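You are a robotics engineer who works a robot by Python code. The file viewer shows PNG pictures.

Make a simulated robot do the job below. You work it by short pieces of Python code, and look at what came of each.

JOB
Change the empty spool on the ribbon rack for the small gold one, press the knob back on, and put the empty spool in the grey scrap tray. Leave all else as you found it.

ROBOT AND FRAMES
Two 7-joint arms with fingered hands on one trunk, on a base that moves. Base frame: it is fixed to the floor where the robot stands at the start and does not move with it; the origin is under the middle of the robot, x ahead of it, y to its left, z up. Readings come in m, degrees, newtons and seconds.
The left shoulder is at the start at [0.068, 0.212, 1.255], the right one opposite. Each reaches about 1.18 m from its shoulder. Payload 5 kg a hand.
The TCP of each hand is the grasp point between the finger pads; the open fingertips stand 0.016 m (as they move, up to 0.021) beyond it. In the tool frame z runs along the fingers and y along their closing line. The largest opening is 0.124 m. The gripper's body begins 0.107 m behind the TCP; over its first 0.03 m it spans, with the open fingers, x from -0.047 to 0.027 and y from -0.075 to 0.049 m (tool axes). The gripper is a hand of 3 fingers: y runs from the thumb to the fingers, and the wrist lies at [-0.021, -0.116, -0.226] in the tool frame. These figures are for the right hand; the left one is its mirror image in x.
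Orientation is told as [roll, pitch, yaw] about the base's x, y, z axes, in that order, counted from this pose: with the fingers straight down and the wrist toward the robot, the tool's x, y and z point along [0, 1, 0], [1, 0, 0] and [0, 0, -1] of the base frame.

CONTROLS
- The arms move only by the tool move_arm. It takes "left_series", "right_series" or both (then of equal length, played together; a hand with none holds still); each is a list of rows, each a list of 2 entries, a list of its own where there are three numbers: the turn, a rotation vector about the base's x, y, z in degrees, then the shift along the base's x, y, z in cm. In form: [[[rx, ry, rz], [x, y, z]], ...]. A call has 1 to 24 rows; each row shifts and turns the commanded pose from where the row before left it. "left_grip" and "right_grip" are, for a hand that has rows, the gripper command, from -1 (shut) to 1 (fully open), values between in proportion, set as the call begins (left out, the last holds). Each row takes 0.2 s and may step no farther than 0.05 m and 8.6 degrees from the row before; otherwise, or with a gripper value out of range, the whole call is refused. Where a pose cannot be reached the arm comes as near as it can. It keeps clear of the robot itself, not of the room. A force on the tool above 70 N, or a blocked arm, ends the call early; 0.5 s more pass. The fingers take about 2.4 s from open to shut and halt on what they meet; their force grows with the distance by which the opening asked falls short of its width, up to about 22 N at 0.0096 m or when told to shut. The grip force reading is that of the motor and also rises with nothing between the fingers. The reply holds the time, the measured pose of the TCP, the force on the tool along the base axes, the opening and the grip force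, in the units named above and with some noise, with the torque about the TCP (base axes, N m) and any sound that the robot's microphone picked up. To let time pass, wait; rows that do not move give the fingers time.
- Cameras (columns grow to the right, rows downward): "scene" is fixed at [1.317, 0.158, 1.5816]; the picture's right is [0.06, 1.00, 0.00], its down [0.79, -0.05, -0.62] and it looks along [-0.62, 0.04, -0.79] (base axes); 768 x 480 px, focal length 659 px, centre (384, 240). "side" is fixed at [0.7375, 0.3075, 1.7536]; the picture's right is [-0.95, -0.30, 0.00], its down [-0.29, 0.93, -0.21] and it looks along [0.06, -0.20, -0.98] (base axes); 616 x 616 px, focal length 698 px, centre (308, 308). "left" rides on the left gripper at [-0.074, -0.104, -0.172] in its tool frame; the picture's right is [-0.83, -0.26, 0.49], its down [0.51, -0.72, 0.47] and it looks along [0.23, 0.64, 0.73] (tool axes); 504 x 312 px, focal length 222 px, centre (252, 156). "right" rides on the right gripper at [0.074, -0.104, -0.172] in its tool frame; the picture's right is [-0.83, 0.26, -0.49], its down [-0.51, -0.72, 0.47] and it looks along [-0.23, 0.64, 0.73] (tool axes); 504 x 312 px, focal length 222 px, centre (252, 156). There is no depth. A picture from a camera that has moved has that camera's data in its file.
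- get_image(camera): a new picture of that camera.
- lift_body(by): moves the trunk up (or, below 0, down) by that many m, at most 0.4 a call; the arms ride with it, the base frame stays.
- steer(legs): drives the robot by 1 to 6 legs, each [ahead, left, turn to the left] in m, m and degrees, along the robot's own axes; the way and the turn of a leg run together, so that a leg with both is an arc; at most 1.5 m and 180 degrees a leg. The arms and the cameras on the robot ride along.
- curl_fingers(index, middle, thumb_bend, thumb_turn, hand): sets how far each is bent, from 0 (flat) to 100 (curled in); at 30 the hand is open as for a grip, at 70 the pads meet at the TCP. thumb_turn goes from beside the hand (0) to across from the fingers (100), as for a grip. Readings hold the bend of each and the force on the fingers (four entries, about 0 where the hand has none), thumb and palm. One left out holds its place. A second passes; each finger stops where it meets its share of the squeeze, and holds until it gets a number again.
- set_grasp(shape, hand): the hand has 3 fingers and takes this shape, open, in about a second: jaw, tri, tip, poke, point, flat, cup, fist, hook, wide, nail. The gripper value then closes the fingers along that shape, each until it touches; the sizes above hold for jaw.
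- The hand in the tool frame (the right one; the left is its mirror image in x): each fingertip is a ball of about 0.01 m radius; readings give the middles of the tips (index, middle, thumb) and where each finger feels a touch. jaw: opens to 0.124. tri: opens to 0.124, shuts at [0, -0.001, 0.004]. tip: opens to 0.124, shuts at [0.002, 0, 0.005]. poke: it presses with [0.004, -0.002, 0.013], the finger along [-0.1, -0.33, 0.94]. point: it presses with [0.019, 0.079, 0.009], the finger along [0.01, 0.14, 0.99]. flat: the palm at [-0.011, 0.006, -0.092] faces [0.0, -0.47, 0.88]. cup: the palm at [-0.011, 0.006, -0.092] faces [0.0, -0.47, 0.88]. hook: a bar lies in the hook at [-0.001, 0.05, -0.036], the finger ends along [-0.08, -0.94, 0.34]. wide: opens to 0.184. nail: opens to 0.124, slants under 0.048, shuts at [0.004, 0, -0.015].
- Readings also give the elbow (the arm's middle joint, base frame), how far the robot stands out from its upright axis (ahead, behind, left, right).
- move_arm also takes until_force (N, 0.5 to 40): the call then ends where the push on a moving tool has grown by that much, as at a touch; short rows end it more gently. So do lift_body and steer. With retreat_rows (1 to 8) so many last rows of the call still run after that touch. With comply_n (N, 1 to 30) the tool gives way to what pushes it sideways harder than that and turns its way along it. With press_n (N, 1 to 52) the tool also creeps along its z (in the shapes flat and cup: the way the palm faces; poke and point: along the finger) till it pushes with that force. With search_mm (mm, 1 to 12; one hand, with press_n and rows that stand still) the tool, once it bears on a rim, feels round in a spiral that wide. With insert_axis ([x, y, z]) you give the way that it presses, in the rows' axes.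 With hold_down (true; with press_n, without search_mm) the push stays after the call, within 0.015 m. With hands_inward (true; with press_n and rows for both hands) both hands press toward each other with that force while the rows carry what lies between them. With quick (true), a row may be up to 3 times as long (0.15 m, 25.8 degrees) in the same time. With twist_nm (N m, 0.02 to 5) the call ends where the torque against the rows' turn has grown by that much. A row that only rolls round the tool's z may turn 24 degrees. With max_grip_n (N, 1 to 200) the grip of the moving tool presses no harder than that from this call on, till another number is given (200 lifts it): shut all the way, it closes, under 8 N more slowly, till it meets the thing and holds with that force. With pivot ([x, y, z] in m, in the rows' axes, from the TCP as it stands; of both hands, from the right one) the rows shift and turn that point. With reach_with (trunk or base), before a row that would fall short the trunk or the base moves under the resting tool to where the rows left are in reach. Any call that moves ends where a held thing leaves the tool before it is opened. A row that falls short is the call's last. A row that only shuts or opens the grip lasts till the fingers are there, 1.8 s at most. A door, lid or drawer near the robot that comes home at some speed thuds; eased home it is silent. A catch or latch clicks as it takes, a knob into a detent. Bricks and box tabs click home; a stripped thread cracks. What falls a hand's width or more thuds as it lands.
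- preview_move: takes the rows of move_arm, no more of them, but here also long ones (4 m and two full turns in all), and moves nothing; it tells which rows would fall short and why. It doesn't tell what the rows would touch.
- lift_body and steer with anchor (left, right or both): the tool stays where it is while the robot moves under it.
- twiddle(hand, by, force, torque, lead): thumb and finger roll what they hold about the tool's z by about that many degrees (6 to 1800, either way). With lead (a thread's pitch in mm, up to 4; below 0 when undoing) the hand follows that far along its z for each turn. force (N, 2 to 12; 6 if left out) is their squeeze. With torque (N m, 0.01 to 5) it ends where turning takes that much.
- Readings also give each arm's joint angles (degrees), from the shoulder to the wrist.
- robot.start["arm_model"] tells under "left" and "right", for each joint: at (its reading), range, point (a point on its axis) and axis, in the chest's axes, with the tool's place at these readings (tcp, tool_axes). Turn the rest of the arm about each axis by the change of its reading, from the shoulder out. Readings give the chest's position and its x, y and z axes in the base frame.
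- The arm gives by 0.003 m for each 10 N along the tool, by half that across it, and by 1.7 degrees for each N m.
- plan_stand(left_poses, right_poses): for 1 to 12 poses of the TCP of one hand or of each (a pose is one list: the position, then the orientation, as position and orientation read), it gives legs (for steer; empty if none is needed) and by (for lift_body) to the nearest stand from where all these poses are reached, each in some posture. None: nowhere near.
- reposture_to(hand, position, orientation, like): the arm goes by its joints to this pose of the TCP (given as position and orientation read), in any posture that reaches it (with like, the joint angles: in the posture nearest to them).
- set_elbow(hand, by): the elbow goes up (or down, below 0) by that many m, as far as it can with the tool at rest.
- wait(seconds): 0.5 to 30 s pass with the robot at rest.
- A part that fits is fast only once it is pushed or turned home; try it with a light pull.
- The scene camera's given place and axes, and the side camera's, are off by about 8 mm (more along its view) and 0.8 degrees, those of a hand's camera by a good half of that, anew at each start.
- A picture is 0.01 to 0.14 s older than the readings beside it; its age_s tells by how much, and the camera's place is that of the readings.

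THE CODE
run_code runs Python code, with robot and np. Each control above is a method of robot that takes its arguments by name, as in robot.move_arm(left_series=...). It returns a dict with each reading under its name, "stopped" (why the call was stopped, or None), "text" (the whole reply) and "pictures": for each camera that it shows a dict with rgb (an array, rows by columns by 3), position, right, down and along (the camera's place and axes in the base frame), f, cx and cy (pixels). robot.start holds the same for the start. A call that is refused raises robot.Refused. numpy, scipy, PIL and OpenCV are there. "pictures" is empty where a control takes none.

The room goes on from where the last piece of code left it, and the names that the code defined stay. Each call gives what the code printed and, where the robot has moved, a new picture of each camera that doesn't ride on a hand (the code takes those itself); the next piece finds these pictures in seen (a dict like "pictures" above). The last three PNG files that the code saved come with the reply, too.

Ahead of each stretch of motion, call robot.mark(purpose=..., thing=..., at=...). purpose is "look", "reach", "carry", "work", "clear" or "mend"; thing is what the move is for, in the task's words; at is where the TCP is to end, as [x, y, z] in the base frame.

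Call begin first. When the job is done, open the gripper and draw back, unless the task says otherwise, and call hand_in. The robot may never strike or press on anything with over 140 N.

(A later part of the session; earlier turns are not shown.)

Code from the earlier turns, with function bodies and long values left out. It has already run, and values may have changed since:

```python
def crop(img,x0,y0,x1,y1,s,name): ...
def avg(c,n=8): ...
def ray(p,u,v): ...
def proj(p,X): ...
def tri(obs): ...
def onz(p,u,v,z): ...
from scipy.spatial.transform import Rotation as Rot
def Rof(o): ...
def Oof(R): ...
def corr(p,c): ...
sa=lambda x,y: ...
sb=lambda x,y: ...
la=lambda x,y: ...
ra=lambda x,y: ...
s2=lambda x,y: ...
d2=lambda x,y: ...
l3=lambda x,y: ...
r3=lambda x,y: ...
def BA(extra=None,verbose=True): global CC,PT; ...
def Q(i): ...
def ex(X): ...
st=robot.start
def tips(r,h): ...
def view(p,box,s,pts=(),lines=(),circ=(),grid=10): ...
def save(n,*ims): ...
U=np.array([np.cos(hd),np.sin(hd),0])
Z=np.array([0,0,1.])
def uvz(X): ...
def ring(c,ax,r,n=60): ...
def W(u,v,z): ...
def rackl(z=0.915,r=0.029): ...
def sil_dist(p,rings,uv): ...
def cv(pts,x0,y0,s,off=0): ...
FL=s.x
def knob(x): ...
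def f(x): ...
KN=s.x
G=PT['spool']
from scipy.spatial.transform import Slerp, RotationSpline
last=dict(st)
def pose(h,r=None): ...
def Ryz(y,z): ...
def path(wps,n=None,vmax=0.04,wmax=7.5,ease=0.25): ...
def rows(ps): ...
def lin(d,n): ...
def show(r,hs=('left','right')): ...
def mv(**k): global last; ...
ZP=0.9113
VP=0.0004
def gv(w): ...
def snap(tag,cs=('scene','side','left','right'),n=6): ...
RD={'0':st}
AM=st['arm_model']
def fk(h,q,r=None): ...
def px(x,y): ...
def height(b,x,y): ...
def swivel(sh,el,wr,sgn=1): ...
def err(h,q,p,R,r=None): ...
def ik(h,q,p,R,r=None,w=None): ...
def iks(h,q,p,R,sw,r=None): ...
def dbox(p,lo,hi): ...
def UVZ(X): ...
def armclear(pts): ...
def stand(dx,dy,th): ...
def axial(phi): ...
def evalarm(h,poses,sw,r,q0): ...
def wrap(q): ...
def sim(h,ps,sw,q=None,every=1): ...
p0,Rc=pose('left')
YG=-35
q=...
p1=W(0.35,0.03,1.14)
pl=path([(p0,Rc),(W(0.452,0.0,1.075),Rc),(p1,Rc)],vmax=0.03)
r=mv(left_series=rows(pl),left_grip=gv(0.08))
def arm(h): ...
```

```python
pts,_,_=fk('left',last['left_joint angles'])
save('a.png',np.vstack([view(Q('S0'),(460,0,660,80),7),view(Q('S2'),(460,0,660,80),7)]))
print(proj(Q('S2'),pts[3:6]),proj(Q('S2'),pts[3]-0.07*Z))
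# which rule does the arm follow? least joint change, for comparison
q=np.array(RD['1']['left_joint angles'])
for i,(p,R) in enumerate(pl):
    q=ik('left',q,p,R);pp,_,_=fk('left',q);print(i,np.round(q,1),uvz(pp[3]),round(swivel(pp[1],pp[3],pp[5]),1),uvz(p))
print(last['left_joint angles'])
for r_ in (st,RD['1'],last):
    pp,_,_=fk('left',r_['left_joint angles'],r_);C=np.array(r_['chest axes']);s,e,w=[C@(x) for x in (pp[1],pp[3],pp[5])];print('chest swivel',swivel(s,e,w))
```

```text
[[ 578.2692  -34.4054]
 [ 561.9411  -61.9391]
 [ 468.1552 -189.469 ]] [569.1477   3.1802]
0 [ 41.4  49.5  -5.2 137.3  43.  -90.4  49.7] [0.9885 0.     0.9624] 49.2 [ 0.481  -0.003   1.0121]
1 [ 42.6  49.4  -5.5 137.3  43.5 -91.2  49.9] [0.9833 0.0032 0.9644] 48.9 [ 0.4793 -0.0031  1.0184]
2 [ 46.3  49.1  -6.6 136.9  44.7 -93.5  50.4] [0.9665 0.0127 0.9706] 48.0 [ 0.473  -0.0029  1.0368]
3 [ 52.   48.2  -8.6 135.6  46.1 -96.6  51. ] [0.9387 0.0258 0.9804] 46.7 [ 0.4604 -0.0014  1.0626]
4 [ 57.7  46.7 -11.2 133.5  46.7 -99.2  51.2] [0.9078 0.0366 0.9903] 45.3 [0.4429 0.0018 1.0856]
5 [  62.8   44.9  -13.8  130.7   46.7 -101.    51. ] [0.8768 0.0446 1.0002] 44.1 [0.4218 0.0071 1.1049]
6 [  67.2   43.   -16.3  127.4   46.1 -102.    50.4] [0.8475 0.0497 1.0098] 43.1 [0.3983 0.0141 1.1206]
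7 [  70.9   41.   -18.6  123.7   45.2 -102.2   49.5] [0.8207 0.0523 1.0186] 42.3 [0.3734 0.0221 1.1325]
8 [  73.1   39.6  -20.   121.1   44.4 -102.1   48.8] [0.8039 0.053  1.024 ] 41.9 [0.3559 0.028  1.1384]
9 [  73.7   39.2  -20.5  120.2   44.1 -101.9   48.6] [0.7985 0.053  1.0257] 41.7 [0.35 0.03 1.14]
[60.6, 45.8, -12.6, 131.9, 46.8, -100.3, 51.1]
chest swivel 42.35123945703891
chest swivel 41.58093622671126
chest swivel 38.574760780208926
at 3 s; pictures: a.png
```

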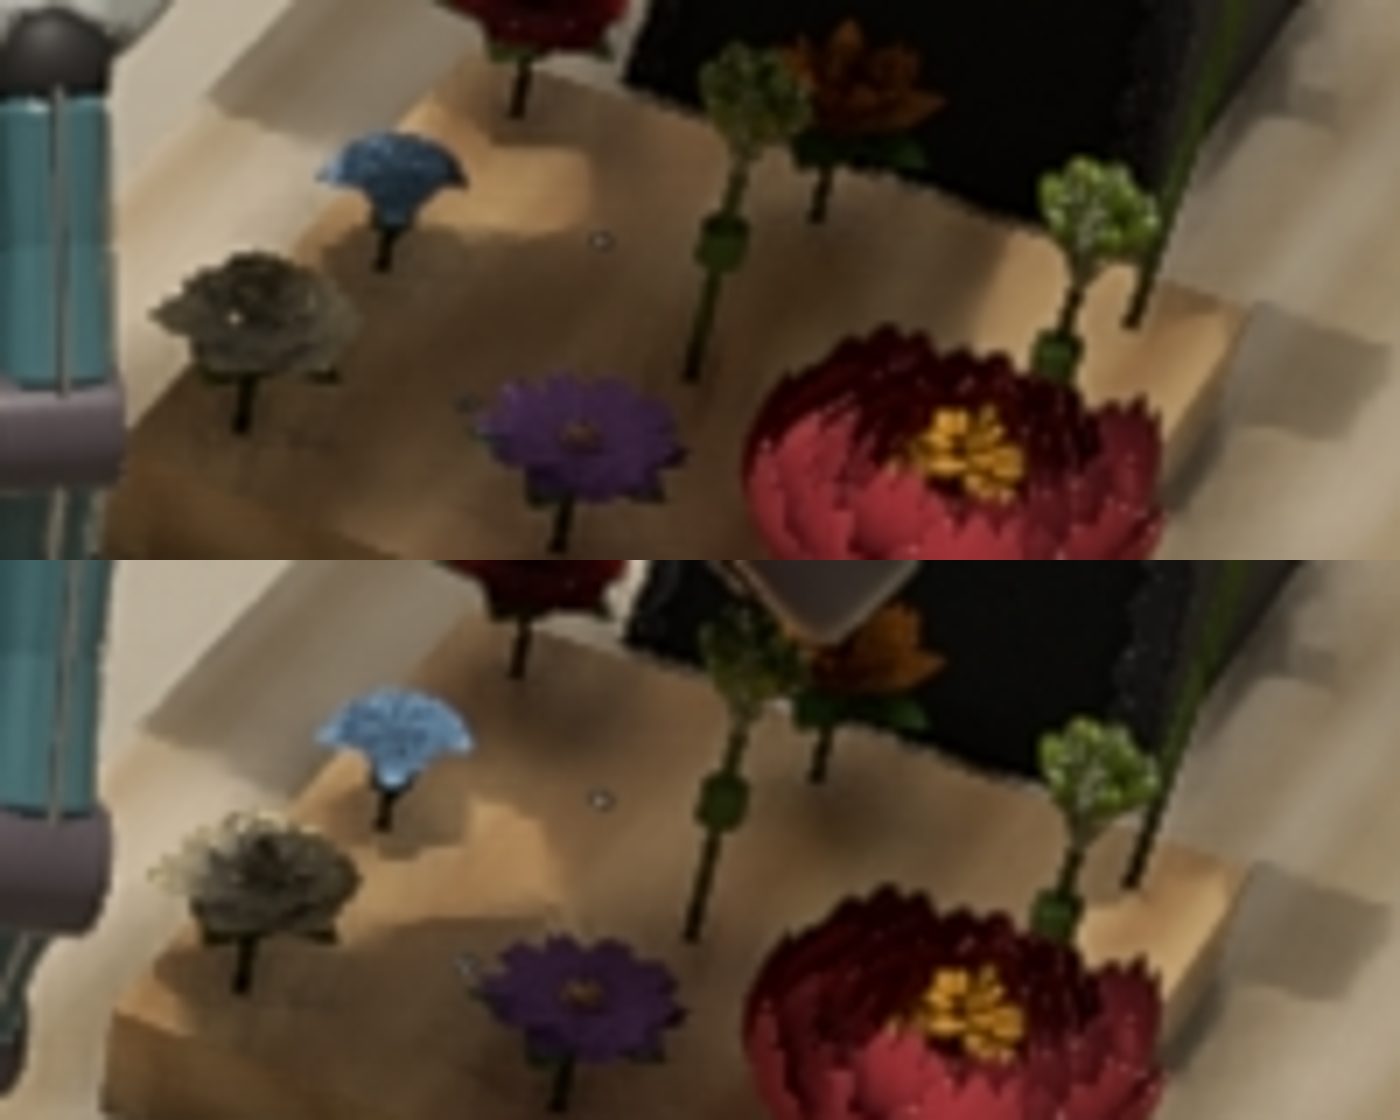

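```python
def simn(h,ps,q=None,every=3,pr=True):
    q=np.array(last[h+'_joint angles']) if q is None else q;worst=(9,'');wm=999
    for i,(p,R) in enumerate(ps):
        if i:
            pa,Ra=ps[i-1];q=ik(h,q,(p+pa)/2,Slerp([0,1],Rot.from_matrix([Ra,R]))(0.5).as_matrix())
        q=ik(h,q,p,R);pts,_,_=fk(h,q);rg=np.array(AM[h]['range']);mg=np.minimum(q-rg[:,0],rg[:,1]-q)
        cam=p+R@[-0.074 if h=='left' else 0.074,-0.104,-0.172];c=armclear(pts);worst=min(worst,c);wm=min(wm,mg.min())
        if pr and (i%every==0 or i==len(ps)-1): print(i,np.round(q),'m%.0f j%d'%(mg.min(),mg.argmin()+1),'sw%.0f'%swivel(pts[1],pts[3],pts[5],1 if h=='left' else -1),'el',np.round(uvz(pts[3]),3),'wr',np.round(uvz(pts[5]),2),'cam',np.round(uvz(cam),2),'tcp',np.round(uvz(p),3),'%.3f %s'%c)
    print('  worst',worst,'joint margin %.0f'%wm,'rows',len(ps)-1)
    return q
p0,Rc=pose('left')
for sw in (50,55,60,65,70,80): sim('left',[(p0,Rc)],sw)
def rotto(Ra,Rb,s): return Slerp([0,1],Rot.from_matrix([Ra,Rb]))(s).as_matrix()
RG=Rof([0,0,-35])
q=iks('left',last['left_joint angles'],p0,Rc,58)
print('to hover');q=simn('left',path([(p0,Rc),(W(0.37,0.13,1.085),rotto(Rc,RG,0.6)),(G+0.12*Z,RG)]),q,2)
print('down');q=simn('left',path([(G+0.12*Z,RG),(G,RG)]),q)
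```

```text
0 [ 62.  50. -16. 132.  49. -96.  54.] m12 j4 el [0.913 0.056 1.024] wr [ 0.58 -0.03  1.3 ] cam [ 0.5  -0.1   1.27] tcp [0.433 0.007 1.097] -0.011 flow2
0 [ 64.  55. -20. 132.  51. -93.  57.] m12 j4 el [0.931 0.068 1.051] wr [ 0.58 -0.03  1.3 ] cam [ 0.5  -0.1   1.27] tcp [0.433 0.007 1.097] -0.026 black
0 [ 68.  59. -25. 132.  53. -89.  60.] m12 j4 el [0.947 0.079 1.081] wr [ 0.58 -0.03  1.3 ] cam [ 0.5  -0.1   1.27] tcp [0.433 0.007 1.097] -0.042 black
0 [ 72.  63. -31. 132.  54. -85.  63.] m12 j4 el [0.962 0.087 1.112] wr [ 0.58 -0.03  1.3 ] cam [ 0.5  -0.1   1.27] tcp [0.433 0.007 1.097] -0.055 black
0 [ 78.  66. -39. 132.  56. -81.  66.] m12 j4 el [0.974 0.094 1.144] wr [ 0.58 -0.03  1.3 ] cam [ 0.5  -0.1   1.27] tcp [0.433 0.007 1.097] -0.044 black
0 [ 97.  72. -62. 132.  58. -74.  71.] m12 j4 el [0.992 0.1   1.212] wr [ 0.58 -0.03  1.3 ] cam [ 0.5  -0.1   1.27] tcp [0.433 0.007 1.097] 0.017 black
to hover
0 [ 66.  57. -23. 132.  52. -91.  59.] m12 j4 sw58 el [0.941 0.075 1.069] wr [ 0.58 -0.03  1.3 ] cam [ 0.5  -0.1   1.27] tcp [0.433 0.007 1.097] -0.036 black
2 [ 67.  57. -24. 128.  54. -88.  53.] m16 j4 sw58 el [0.937 0.077 1.072] wr [ 0.57 -0.01  1.3 ] cam [ 0.49 -0.08  1.27] tcp [0.422 0.025 1.096] -0.032 black
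4 [ 72.  55. -26. 116.  60. -83.  33.] m28 j4 sw56 el [0.914 0.082 1.078] wr [0.53 0.06 1.3 ] cam [ 0.47 -0.02  1.26] tcp [0.393 0.079 1.092] -0.009 black
6 [ 77.  52. -29. 102.  66. -81.  11.] m34 j6 sw54 el [0.878 0.086 1.084] wr [0.5  0.15 1.3 ] cam [0.46 0.06 1.25] tcp [0.364 0.147 1.08 ] 0.027 black
8 [ 79.  49. -31.  89.  69. -78.  -6.] m37 j6 sw53 el [0.849 0.085 1.082] wr [0.47 0.22 1.26] cam [0.44 0.12 1.21] tcp [0.344 0.207 1.041] 0.047 flow2
10 [ 79.  46. -33.  78.  71. -75. -20.] m40 j6 sw53 el [0.826 0.08  1.073] wr [0.45 0.27 1.21] cam [0.43 0.18 1.16] tcp [0.332 0.254 0.984] 0.038 flow2
12 [ 79.  44. -33.  71.  71. -73. -26.] m42 j6 sw52 el [0.814 0.075 1.066] wr [0.45 0.3  1.17] cam [0.43 0.2  1.12] tcp [0.329 0.279 0.945] 0.031 flow2
13 [ 79.  44. -33.  70.  71. -73. -27.] m42 j6 sw52 el [0.813 0.074 1.065] wr [0.45 0.3  1.17] cam [0.43 0.21 1.11] tcp [0.329 0.282 0.941] 0.030 flow2
  worst (np.float64(-0.036047074922275685), 'black') joint margin 12 rows 13
down
0 [ 79.  44. -33.  70.  71. -73. -27.] m42 j6 sw52 el [0.813 0.074 1.065] wr [0.45 0.3  1.17] cam [0.43 0.21 1.11] tcp [0.329 0.282 0.941] 0.030 flow2
3 [ 75.  43. -34.  67.  71. -67. -30.] m48 j6 sw53 el [0.814 0.061 1.037] wr [0.45 0.3  1.09] cam [0.43 0.21 1.04] tcp [0.329 0.282 0.865] 0.002 flow2
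5 [ 73.  41. -34.  65.  71. -64. -33.] m51 j6 sw54 el [0.812 0.053 1.022] wr [0.45 0.3  1.05] cam [0.43 0.21 0.99] tcp [0.329 0.282 0.821] -0.013 flow2
  worst (np.float64(-0.013102996746969825), 'flow2') joint margin 42 rows 5
at 3 s; pictures: none, as the robot has not moved
```

```python
robot.mark(purpose='mend',thing='left elbow, clear of the flowers',at=p0.tolist())
last=robot.set_elbow(hand='left',by=0.04);show(last,['left']);arm('left')
snap('3',['scene'],n=4)
save('a.png',np.vstack([view(Q('S0'),(460,0,660,80),7),view(Q('S3'),(460,0,660,80),7)]))
p0,Rc=pose('left');RG=Rof([0,0,-20])
HOV=W(0.35,0.27,1.04)
pl=path([(p0,Rc),(W(0.375,0.13,1.11),rotto(Rc,RG,0.6)),(HOV,RG)],vmax=0.035)
q=simn('left',pl,None,1)
```

```text
t 4.2 stopped None
left uvz [0.4335 0.006  1.0957] {'position': [0.6381, 0.2512, 1.0957], 'orientation': [-12.6, -5.2, 6.9], 'wrist_force': [0.2, 1.0, 0.2], 'moment': [-0.01, 0.0, -0.01], 'opening': 0.0788, 'grasp_force': 0.1, 'shape': 'jaw', 'bend': [44.0, 44.0, 46.0, 99.0], 'finger forces': [0.1, 0.0, 0.1, 0.0, 0.0, 0.0], 'fingertips': [[-0.0087, 0.0487, 0.0052], [0.0153, 0.0502, 0.0055], [-0.0002, -0.0499, 0.0037]], 'joint angles': [63.0, 51.4, -17.5, 132.0, 49.6, -95.8, 55.3], 'elbow': [0.2804, 0.5791, 1.0317]}
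{'the left forearm leant on something, up to 14 N': '', 'trunk travel left (down, up)': [-0.448, 0.116], 'robot x, y, heading': [-0.0003, 0.001, -0.1], 'chest position': [0.0493, -0.0, 1.2632], 'stops so far': 2}
left swivel 51.3 elbow [0.916  0.0604 1.0301] (np.float64(-0.01103421718310163), 'black')
0 [ 63.  52. -17. 132.  50. -96.  55.] m12 j4 sw51 el [0.918 0.06  1.03 ] wr [ 0.58 -0.03  1.3 ] cam [ 0.5  -0.1   1.27] tcp [0.433 0.006 1.096] -0.013 black
1 [ 63.  52. -17. 131.  50. -95.  54.] m13 j4 sw51 el [0.916 0.061 1.032] wr [ 0.58 -0.03  1.3 ] cam [ 0.5  -0.1   1.27] tcp [0.431 0.011 1.097] -0.011 black
2 [ 65.  51. -18. 128.  51. -94.  50.] m16 j4 sw51 el [0.909 0.065 1.037] wr [ 0.57 -0.01  1.31] cam [ 0.49 -0.08  1.27] tcp [0.423 0.025 1.101] -0.004 black
3 [ 68.  51. -19. 123.  53. -93.  44.] m21 j4 sw51 el [0.898 0.069 1.045] wr [0.55 0.02 1.32] cam [ 0.48 -0.06  1.28] tcp [0.409 0.049 1.106] 0.007 black
4 [ 71.  50. -21. 118.  55. -92.  36.] m23 j6 sw50 el [0.885 0.074 1.054] wr [0.53 0.05 1.32] cam [ 0.47 -0.03  1.28] tcp [0.395 0.079 1.109] 0.019 flow2
5 [ 73.  50. -22. 112.  57. -90.  29.] m25 j6 sw50 el [0.872 0.078 1.062] wr [0.52 0.09 1.33] cam [0.45 0.01 1.28] tcp [0.382 0.11  1.11 ] 0.027 flow2
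6 [ 76.  49. -23. 106.  58. -89.  22.] m26 j6 sw49 el [0.859 0.081 1.07 ] wr [0.5  0.12 1.33] cam [0.45 0.04 1.28] tcp [0.371 0.141 1.109] 0.035 flow2
7 [ 78.  48. -24. 100.  59. -88.  15.] m27 j6 sw49 el [0.849 0.083 1.075] wr [0.49 0.16 1.32] cam [0.44 0.07 1.27] tcp [0.363 0.173 1.102] 0.040 flow2
8 [ 79.  47. -25.  95.  60. -86.   9.] m29 j6 sw48 el [0.842 0.083 1.077] wr [0.48 0.19 1.31] cam [0.43 0.1  1.26] tcp [0.357 0.202 1.088] 0.042 flow2
9 [ 79.  47. -26.  90.  60. -84.   3.] m31 j6 sw48 el [0.835 0.083 1.078] wr [0.47 0.22 1.29] cam [0.43 0.13 1.24] tcp [0.353 0.23  1.071] 0.043 flow2
10 [ 80.  46. -27.  85.  61. -82.  -2.] m33 j6 sw48 el [0.831 0.082 1.077] wr [0.47 0.24 1.28] cam [0.43 0.15 1.23] tcp [0.351 0.253 1.054] 0.042 flow2
11 [ 80.  46. -27.  83.  61. -81.  -4.] m34 j6 sw48 el [0.828 0.082 1.077] wr [0.47 0.25 1.27] cam [0.43 0.17 1.22] tcp [0.35  0.266 1.044] 0.042 flow2
12 [ 80.  46. -27.  82.  61. -81.  -5.] m34 j6 sw48 el [0.827 0.082 1.076] wr [0.47 0.26 1.27] cam [0.43 0.17 1.21] tcp [0.35 0.27 1.04] 0.041 flow2
  worst (np.float64(-0.01345060519408428), 'black') joint margin 12 rows 12
at 4 s; pictures: scene, side, a.png
```

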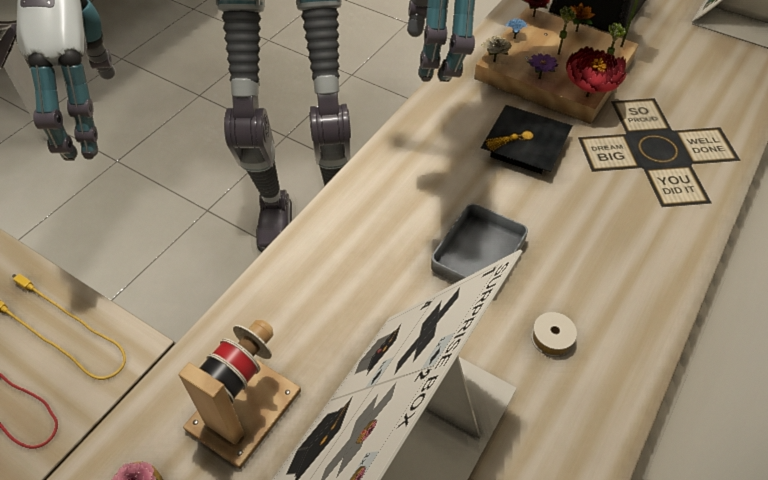

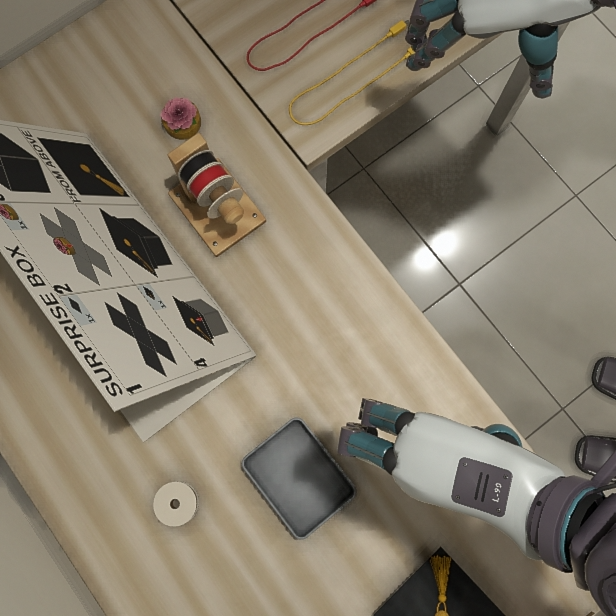

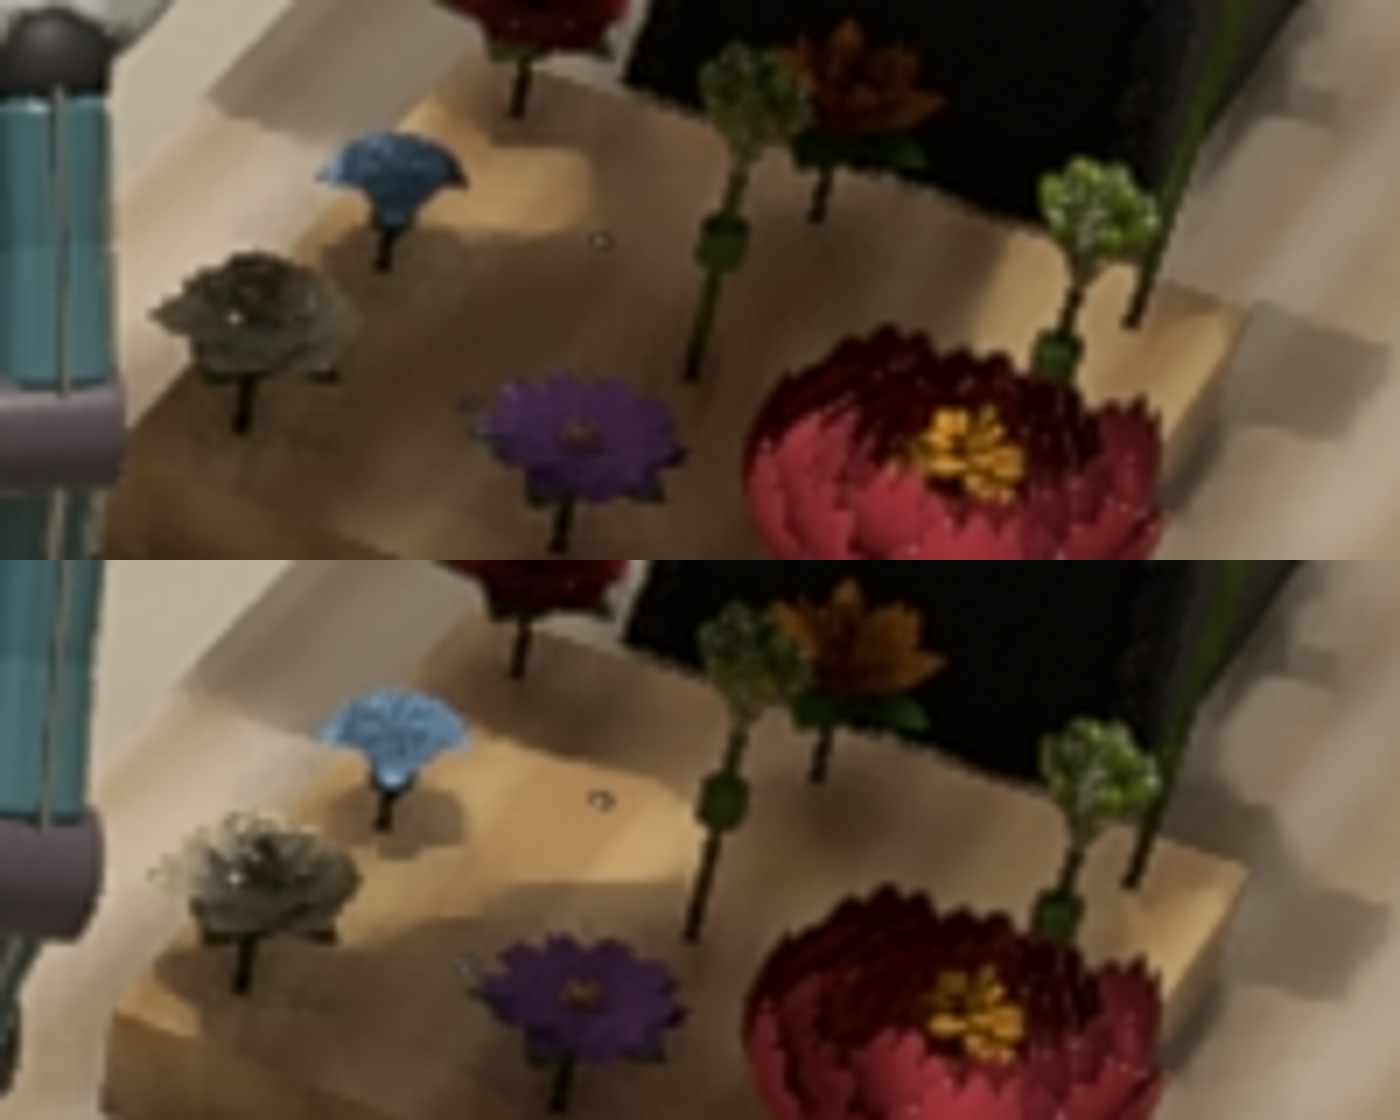

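```python
last=robot.wait(seconds=0.5);print([l for l in last['text'].split('\n') if 'lean' in l or 'elbow' in l or 'stop' in l])
```

```text
['left_elbow: [0.2763, 0.582, 1.0309]', 'right_elbow: [0.3797, -0.4334, 0.9627]', 'stops so far: 2']
at 5 s; pictures: scene, side
```

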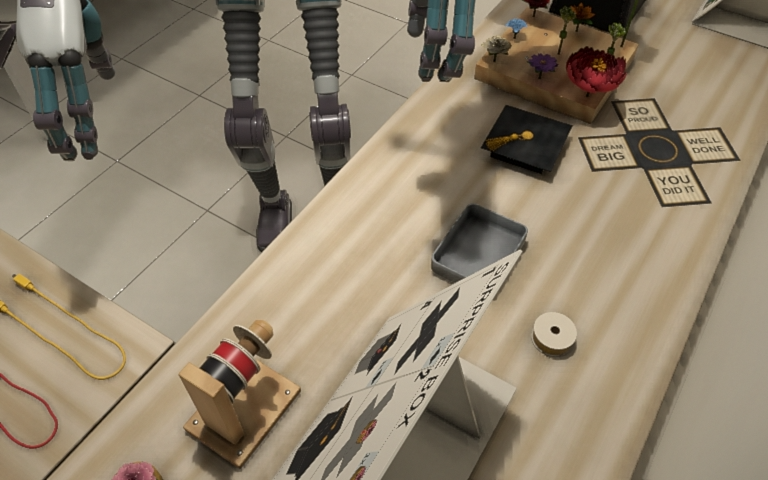

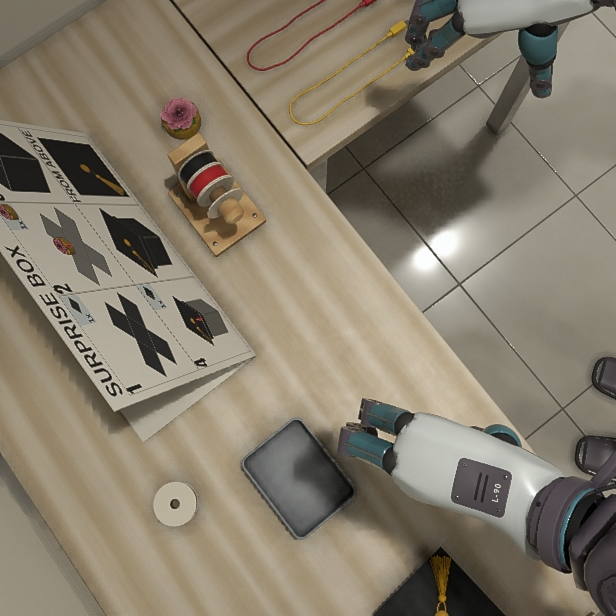

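```python
RR=axial(35)
def tcp_for(obj,R,off): return obj-R@np.array(off)
KOFF=[-0.003,0.001,0]
preR=tcp_for(W(0.135,VP,ZP),RR,KOFF)
pr0,Rr0=pose('right')
pr=path([(pr0,Rr0),(W(0.20,-0.10,0.975),rotto(Rr0,RR,0.62)),(W(0.17,-0.015,0.922),rotto(Rr0,RR,0.93)),(preR,RR)],wmax=8)
q=simn('right',pr,None,2)
q=simn('right',path([(preR,RR),(preR-0.05*U,RR)]),q)
KS=W(0.27,-0.04,0.82)
for yk in (50,70,85):
    print('set down',yk);RK=Rof([0,0,yk])
    q2=simn('right',path([(preR,RR),(W(0.24,-0.03,0.89),rotto(RR,RK,0.8)),(KS+0.02*Z,RK)]),q,4)
pl=path([pose('left'),(W(0.375,0.13,1.11),rotto(Rc,RG,0.6)),(HOV,RG)],n=len(pr)-1)
print(robot.preview_move(left_series=rows(pl),right_series=rows(pr))['text'])
```

```text
0 [  69.   30.  -27.  124.   32. -112.   40.] m3 j6 sw39 el [ 0.24  -0.701  0.966] wr [ 0.24 -0.39  1.28] cam [ 0.29 -0.3   1.22] tcp [ 0.164 -0.3    1.05 ] 0.144 tab2
2 [  70.   29.  -29.  124.   30. -112.   39.] m3 j6 sw40 el [ 0.237 -0.694  0.97 ] wr [ 0.25 -0.37  1.27] cam [ 0.3  -0.29  1.22] tcp [ 0.168 -0.29   1.048] 0.145 tab2
4 [  73.   28.  -37.  122.   26. -112.   35.] m3 j6 sw44 el [ 0.229 -0.67   0.983] wr [ 0.28 -0.33  1.26] cam [ 0.33 -0.26  1.19] tcp [ 0.179 -0.262  1.04 ] 0.147 tab2
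6 [  79.   25.  -48.  119.   21. -111.   27.] m4 j6 sw50 el [ 0.22  -0.632  1.004] wr [ 0.32 -0.27  1.24] cam [ 0.36 -0.22  1.16] tcp [ 0.192 -0.219  1.026] 0.156 tab2
8 [  83.   22.  -59.  114.   16. -109.   19.] m6 j6 sw56 el [ 0.217 -0.595  1.024] wr [ 0.35 -0.22  1.21] cam [ 0.39 -0.19  1.11] tcp [ 0.199 -0.175  1.01 ] 0.168 tab2
10 [  87.   19.  -68.  109.   11. -105.   10.] m10 j6 sw62 el [ 0.217 -0.563  1.042] wr [ 0.38 -0.17  1.17] cam [ 0.4  -0.16  1.06] tcp [ 0.202 -0.134  0.992] 0.183 tab2
12 [  90.   16.  -77.  104.    8. -100.    2.] m15 j6 sw67 el [ 0.219 -0.536  1.058] wr [ 0.4  -0.14  1.13] cam [ 0.4  -0.15  1.02] tcp [ 0.2   -0.096  0.973] 0.197 tab2
14 [ 93.  14. -85.  98.   4. -95.  -6.] m20 j6 sw73 el [ 0.224 -0.51   1.071] wr [ 0.41 -0.11  1.08] cam [ 0.39 -0.14  0.97] tcp [ 0.195 -0.057  0.951] 0.211 tab2
16 [ 95.  12. -92.  92.   2. -87. -14.] m28 j6 sw79 el [ 0.228 -0.493  1.082] wr [ 0.4  -0.09  1.03] cam [ 0.37 -0.13  0.94] tcp [ 0.179 -0.023  0.928] 0.176 table
18 [ 96.  12. -96.  88.   0. -81. -19.] m34 j6 sw84 el [ 0.225 -0.492  1.091] wr [ 0.37 -0.08  1.  ] cam [ 0.33 -0.13  0.91] tcp [ 0.15  -0.006  0.914] 0.147 table
20 [ 97.  12. -97.  86.   0. -78. -21.] m35 j2 sw85 el [ 0.223 -0.494  1.094] wr [ 0.36 -0.08  0.99] cam [ 0.31 -0.13  0.91] tcp [ 0.135 -0.002  0.909] 0.138 table
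  worst (np.float64(0.13828979543187353), 'table') joint margin 3 rows 20
0 [ 97.  12. -97.  86.   0. -78. -21.] m35 j2 sw85 el [ 0.223 -0.494  1.094] wr [ 0.36 -0.08  0.99] cam [ 0.31 -0.13  0.91] tcp [ 0.135 -0.002  0.909] 0.138 table
2 [ 97.  14. -96.  82.   1. -72. -22.] m37 j2 sw87 el [ 0.215 -0.504  1.101] wr [ 0.31 -0.08  0.99] cam [ 0.26 -0.13  0.91] tcp [ 0.085 -0.002  0.909] 0.138 table
  worst (np.float64(0.1382874529083113), 'table') joint margin 35 rows 2
set down 50
0 [ 97.  12. -97.  86.   0. -78. -21.] m35 j2 sw85 el [ 0.223 -0.494  1.094] wr [ 0.36 -0.08  0.99] cam [ 0.31 -0.13  0.91] tcp [ 0.135 -0.002  0.909] 0.138 table
4 [ 95.  12. -91.  88.   7. -79. -18.] m35 j2 sw80 el [ 0.224 -0.497  1.088] wr [ 0.36 -0.08  1.03] cam [ 0.33 -0.12  0.93] tcp [ 0.151 -0.005  0.909] 0.176 table
8 [ 92.  14. -78.  91.  22. -80. -10.] m35 j6 sw69 el [ 0.226 -0.513  1.066] wr [ 0.34 -0.09  1.1 ] cam [ 0.36 -0.11  0.99] tcp [ 0.188 -0.015  0.904] 0.207 tab2
12 [ 85.  16. -66.  93.  36. -78.  -0.] m37 j6 sw59 el [ 0.232 -0.542  1.029] wr [ 0.3  -0.11  1.12] cam [ 0.36 -0.12  1.03] tcp [ 0.229 -0.027  0.894] 0.182 tab2
16 [ 76.  18. -58.  93.  45. -71.   7.] m41 j2 sw52 el [ 0.254 -0.582  0.974] wr [ 0.26 -0.15  1.08] cam [ 0.35 -0.14  1.02] tcp [ 0.265 -0.038  0.85 ] 0.160 tab2
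18 [ 75.  18. -57.  93.  46. -69.   8.] m41 j2 sw51 el [ 0.259 -0.589  0.965] wr [ 0.26 -0.16  1.07] cam [ 0.35 -0.14  1.01] tcp [ 0.27 -0.04  0.84] 0.159 tab2
  worst (np.float64(0.13829051951012267), 'table') joint margin 35 rows 18
set down 70
0 [ 97.  12. -97.  86.   0. -78. -21.] m35 j2 sw85 el [ 0.223 -0.494  1.094] wr [ 0.36 -0.08  0.99] cam [ 0.31 -0.13  0.91] tcp [ 0.135 -0.002  0.909] 0.138 table
4 [ 96.  13. -90.  89.  10. -78. -20.] m36 j2 sw80 el [ 0.219 -0.502  1.092] wr [ 0.36 -0.08  1.04] cam [ 0.33 -0.13  0.94] tcp [ 0.153 -0.006  0.909] 0.184 table
8 [ 93.  16. -78.  91.  32. -76. -18.] m39 j2 sw71 el [ 0.215 -0.524  1.078] wr [ 0.32 -0.09  1.11] cam [ 0.34 -0.13  1.01] tcp [ 0.193 -0.016  0.903] 0.211 tab2
12 [ 88.  18. -66.  90.  52. -72. -15.] m41 j2 sw62 el [ 0.218 -0.553  1.046] wr [ 0.26 -0.12  1.13] cam [ 0.33 -0.14  1.05] tcp [ 0.236 -0.029  0.891] 0.187 tab2
16 [ 80.  19. -61.  88.  64. -66. -16.] m42 j2 sw56 el [ 0.237 -0.581  0.998] wr [ 0.22 -0.14  1.07] cam [ 0.31 -0.16  1.01] tcp [ 0.269 -0.04   0.843] 0.163 tab2
17 [ 80.  19. -60.  87.  64. -66. -16.] m42 j2 sw56 el [ 0.238 -0.583  0.996] wr [ 0.22 -0.15  1.07] cam [ 0.31 -0.16  1.01] tcp [ 0.27 -0.04  0.84] 0.162 tab2
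  worst (np.float64(0.13829051951012267), 'table') joint margin 35 rows 17
set down 85
0 [ 97.  12. -97.  86.   0. -78. -21.] m35 j2 sw85 el [ 0.223 -0.494  1.094] wr [ 0.36 -0.08  0.99] cam [ 0.31 -0.13  0.91] tcp [ 0.135 -0.002  0.909] 0.138 table
4 [ 96.  14. -91.  89.  12. -77. -22.] m37 j2 sw81 el [ 0.216 -0.505  1.096] wr [ 0.35 -0.09  1.04] cam [ 0.32 -0.13  0.95] tcp [ 0.153 -0.006  0.909] 0.187 table
8 [ 95.  17. -79.  91.  37. -73. -25.] m40 j2 sw73 el [ 0.207 -0.529  1.091] wr [ 0.31 -0.1   1.11] cam [ 0.33 -0.14  1.01] tcp [ 0.193 -0.016  0.903] 0.219 tab2
12 [ 90.  18. -69.  88.  62. -70. -29.] m41 j2 sw65 el [ 0.209 -0.551  1.066] wr [ 0.24 -0.11  1.13] cam [ 0.3  -0.15  1.05] tcp [ 0.236 -0.029  0.891] 0.198 tab2
16 [ 84.  18. -63.  82.  76. -68. -34.] m41 j2 sw59 el [ 0.228 -0.567  1.02 ] wr [ 0.19 -0.13  1.07] cam [ 0.28 -0.17  1.01] tcp [ 0.269 -0.04   0.843] 0.173 tab2
17 [ 83.  18. -63.  82.  77. -67. -34.] m41 j2 sw59 el [ 0.229 -0.567  1.018] wr [ 0.19 -0.13  1.07] cam [ 0.28 -0.17  1.01] tcp [ 0.27 -0.04  0.84] 0.172 tab2
  worst (np.float64(0.13829051951012267), 'table') joint margin 35 rows 17
every row is in reach
left fingertips at the last pose, as now bent (base frame): [[0.906, 0.392, 1.035], [0.915, 0.413, 1.035], [0.815, 0.433, 1.036]]
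right fingertips at the last pose, as now bent (base frame): [[0.909, 0.11, 0.861], [0.918, 0.122, 0.881], [0.841, 0.021, 0.95]]
at 5 s; pictures: scene, side
```

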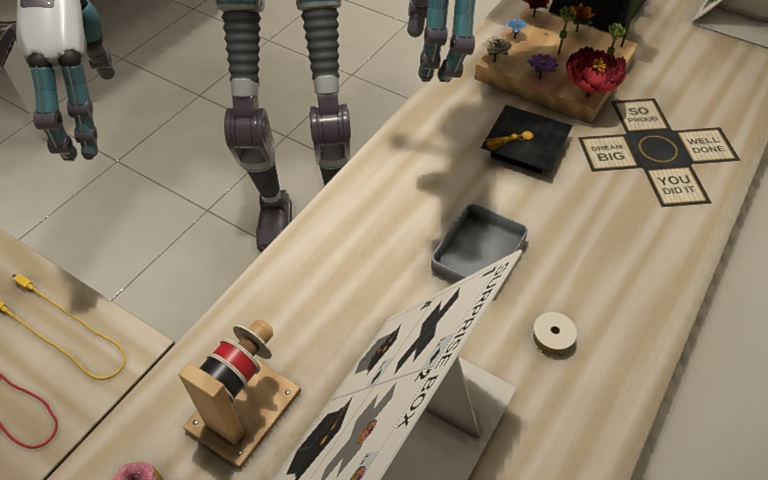

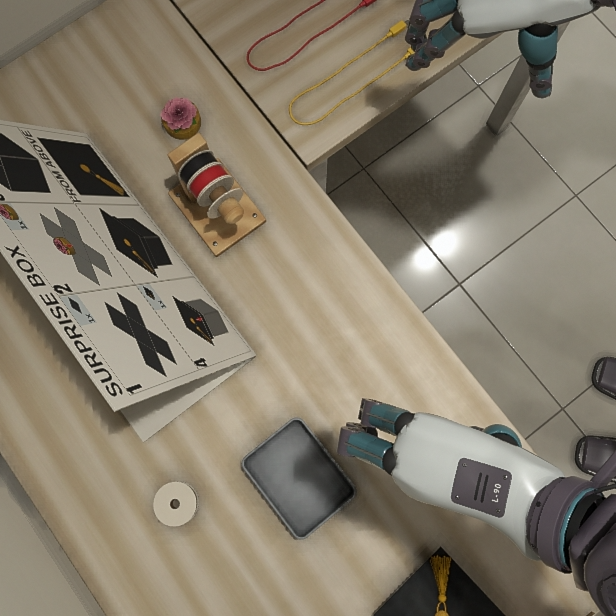

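```python
HOV=W(0.358,0.275,1.04)
pl=path([pose('left'),(W(0.378,0.13,1.11),rotto(Rc,RG,0.6)),(HOV,RG)],n=len(pr)-1)
robot.mark(purpose='reach',thing='knob',at=tcp_for(W(0.088,VP,ZP),RR,KOFF).tolist())
r=mv(left_series=rows(pl),right_series=rows(pr),right_grip=gv(0.05));show(r);arm('left');arm('right')
snap('4')
cr=[(x,.009) for x in tips(last,'right')]
L=[ring(W(u,FL[1],FL[2]),U,FL[3]) for u in (0.046,FL[0])]+knob(KN)
save('a.png',view(Q('L4'),(0,0,504,312),3,lines=[ring(G,Z,0.028)],circ=[(x,.009) for x in tips(last,'left')]))
save('b.png',view(Q('R4'),(0,0,504,312),3,lines=L,circ=cr))
save('c.png',view(Q('S4'),(210,250,350,390),6,lines=L,circ=cr),view(Q('D4'),(180,160,320,300),6,lines=L,circ=cr))
```

```text
t 9.9 stopped None
left uvz [0.3565 0.2756 1.0397] {'position': [0.8588, 0.4242, 1.0397], 'orientation': [0.1, 0.1, -20.1], 'wrist_force': [0.4, -0.5, -0.1], 'moment': [0.0, -0.02, -0.01], 'opening': 0.0788, 'grasp_force': 0.0, 'shape': 'jaw', 'bend': [44.0, 44.0, 46.0, 99.0], 'finger forces': [0.0, 0.0, 0.0, 0.0, 0.0, 0.1], 'fingertips': [[-0.0087, 0.0487, 0.0052], [0.0153, 0.0502, 0.0055], [-0.0002, -0.0499, 0.0037]], 'joint angles': [79.2, 46.3, -26.2, 82.2, 61.1, -81.3, -6.1], 'elbow': [0.3605, 0.5466, 1.0746]}
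right uvz [ 0.1354 -0.0028  0.9099] {'position': [0.8742, 0.069, 0.9099], 'orientation': [-90.0, 35.0, 53.6], 'wrist_force': [0.3, 0.4, 0.4], 'moment': [0.02, -0.02, 0.07], 'opening': 0.0499, 'grasp_force': 0.2, 'shape': 'jaw', 'bend': [54.0, 53.0, 53.0, 100.0], 'finger forces': [0.1, 0.0, 0.1, 0.0, 0.1, 0.0], 'fingertips': [[0.008, 0.0347, 0.0055], [-0.0144, 0.0345, 0.0049], [-0.0001, -0.0358, 0.0031]], 'joint angles': [99.9, 11.4, -101.3, 86.1, 2.7, -78.5, -17.3], 'elbow': [0.5228, -0.2709, 1.1154]}
{"left joints allow a turn about the tool's z of": [90.0, -90.0], "right joints allow a turn about the tool's z of": [160.0, -120.0], 'trunk travel left (down, up)': [-0.448, 0.116], 'robot x, y, heading': [-0.0003, 0.001, -0.1], 'chest position': [0.0505, -0.0003, 1.2634], 'stops so far': 2}
left swivel 47.9 elbow [0.8304 0.0825 1.0761] (np.float64(0.041088090065120014), 'flow2')
right swivel 90.3 elbow [ 0.2183 -0.4845  1.1169] (np.float64(0.1379870095328572), 'table')
at 10 s; pictures: scene, side, a.png, b.png, c.png
```

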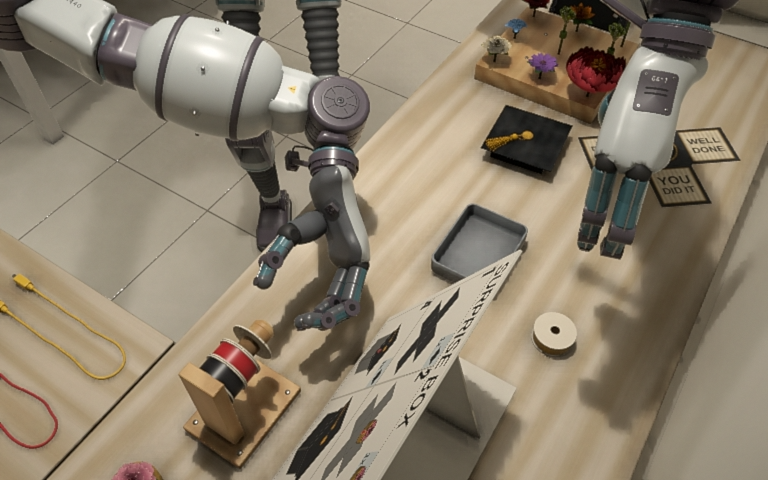

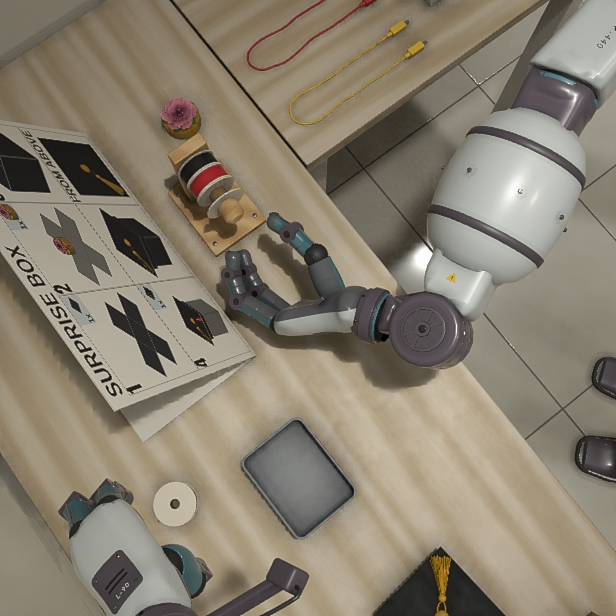

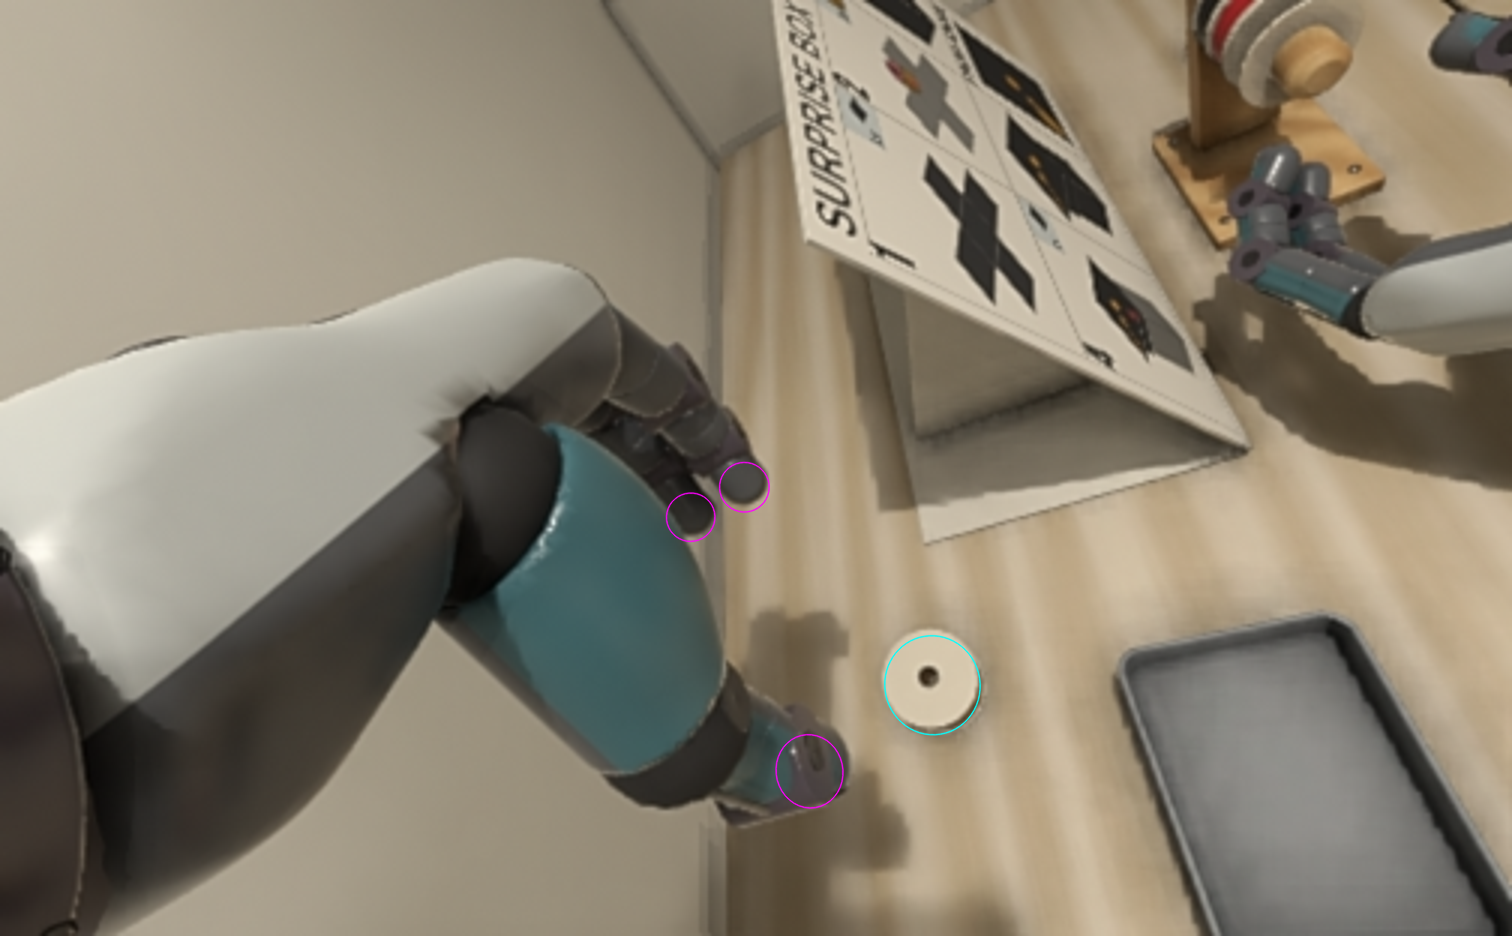

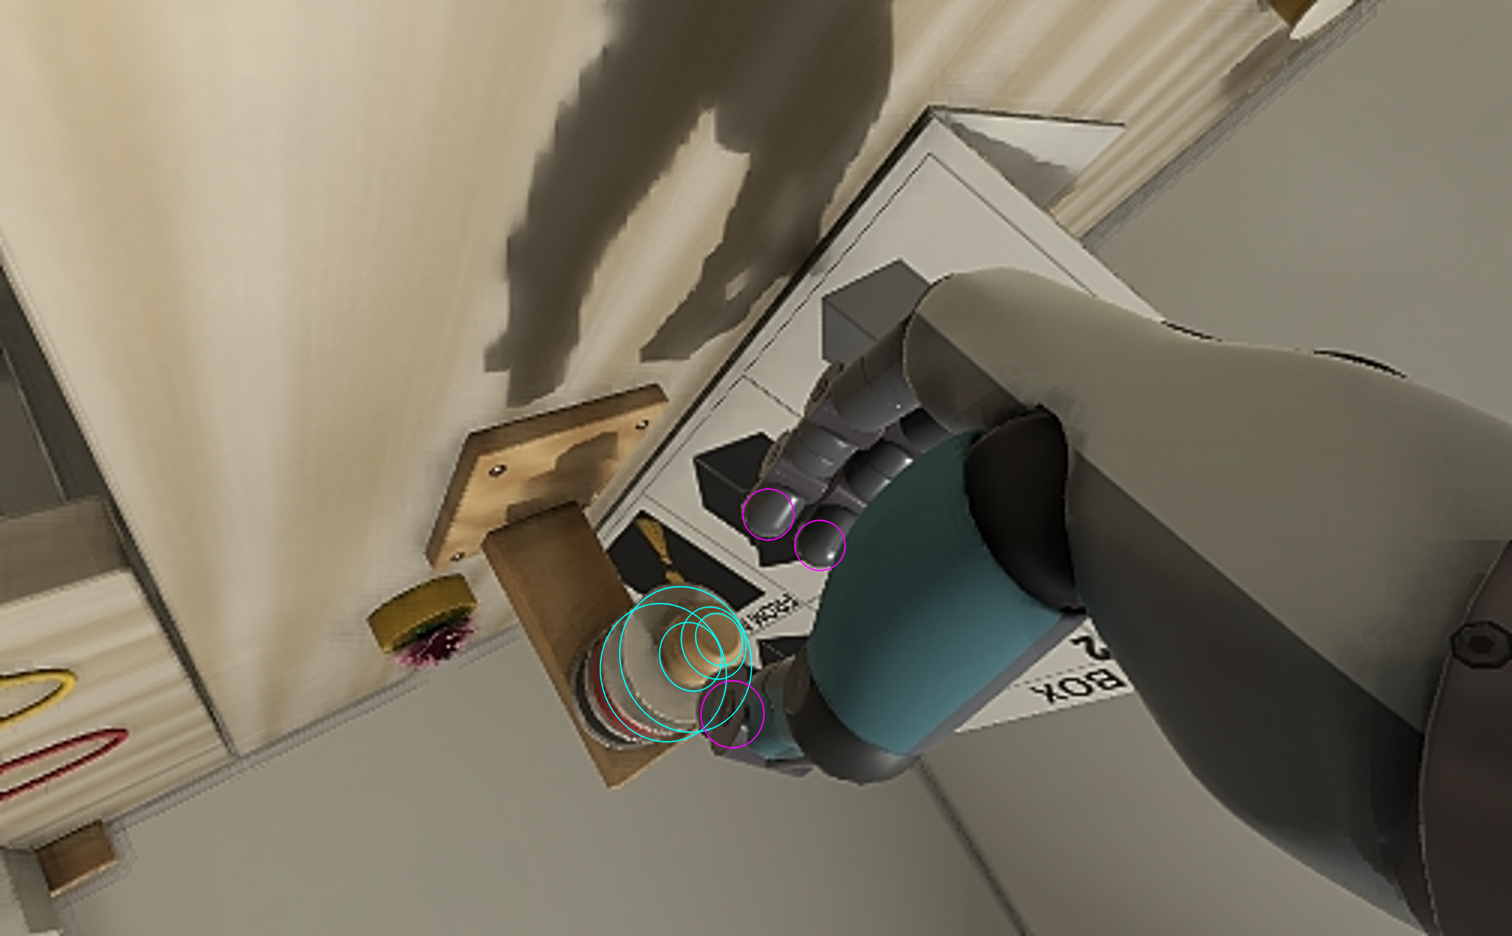

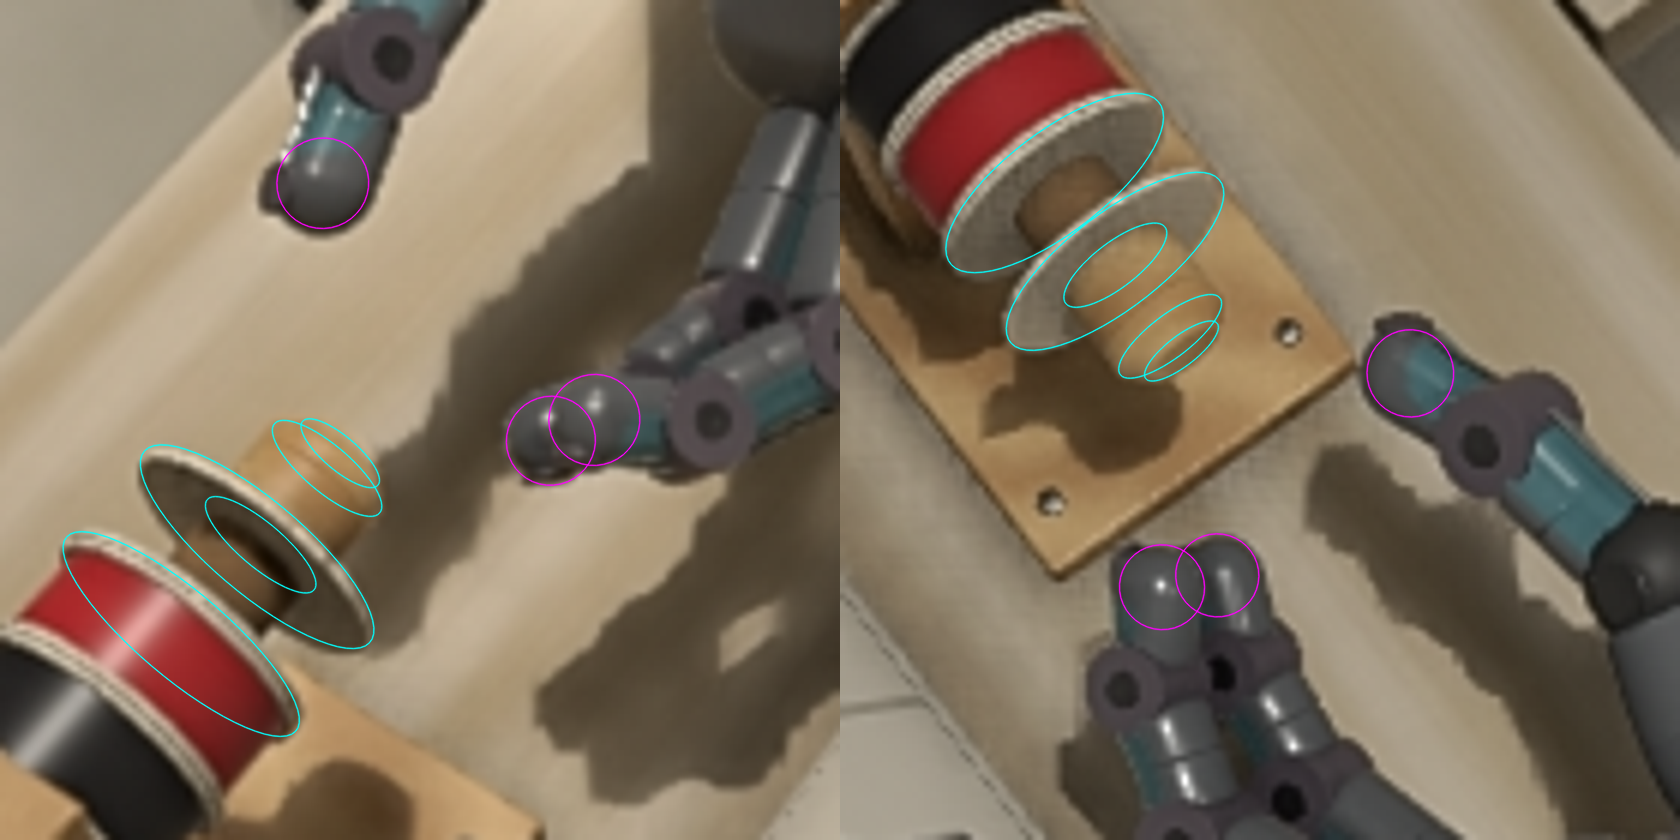

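```python
names=['sA','sB','sC','sD','cB','cC','cD','cA','p3','p4']
save('a.png',view(Q('R4'),(135,120,295,270),8,pts=[PT[n] for n in names]))
save('b.png',view(Q('L4'),(375,0,504,100),8,pts=[PT[n] for n in names],lines=knob(KN)),view(Q('L4'),(285,200,335,250),12,pts=[PT['spool']]))
save('c.png',view(Q('R4'),(380,0,480,50),8),view(Q('L4'),(210,140,270,190),12))
```

```text
at 10 s; pictures: a.png, b.png, c.png
```

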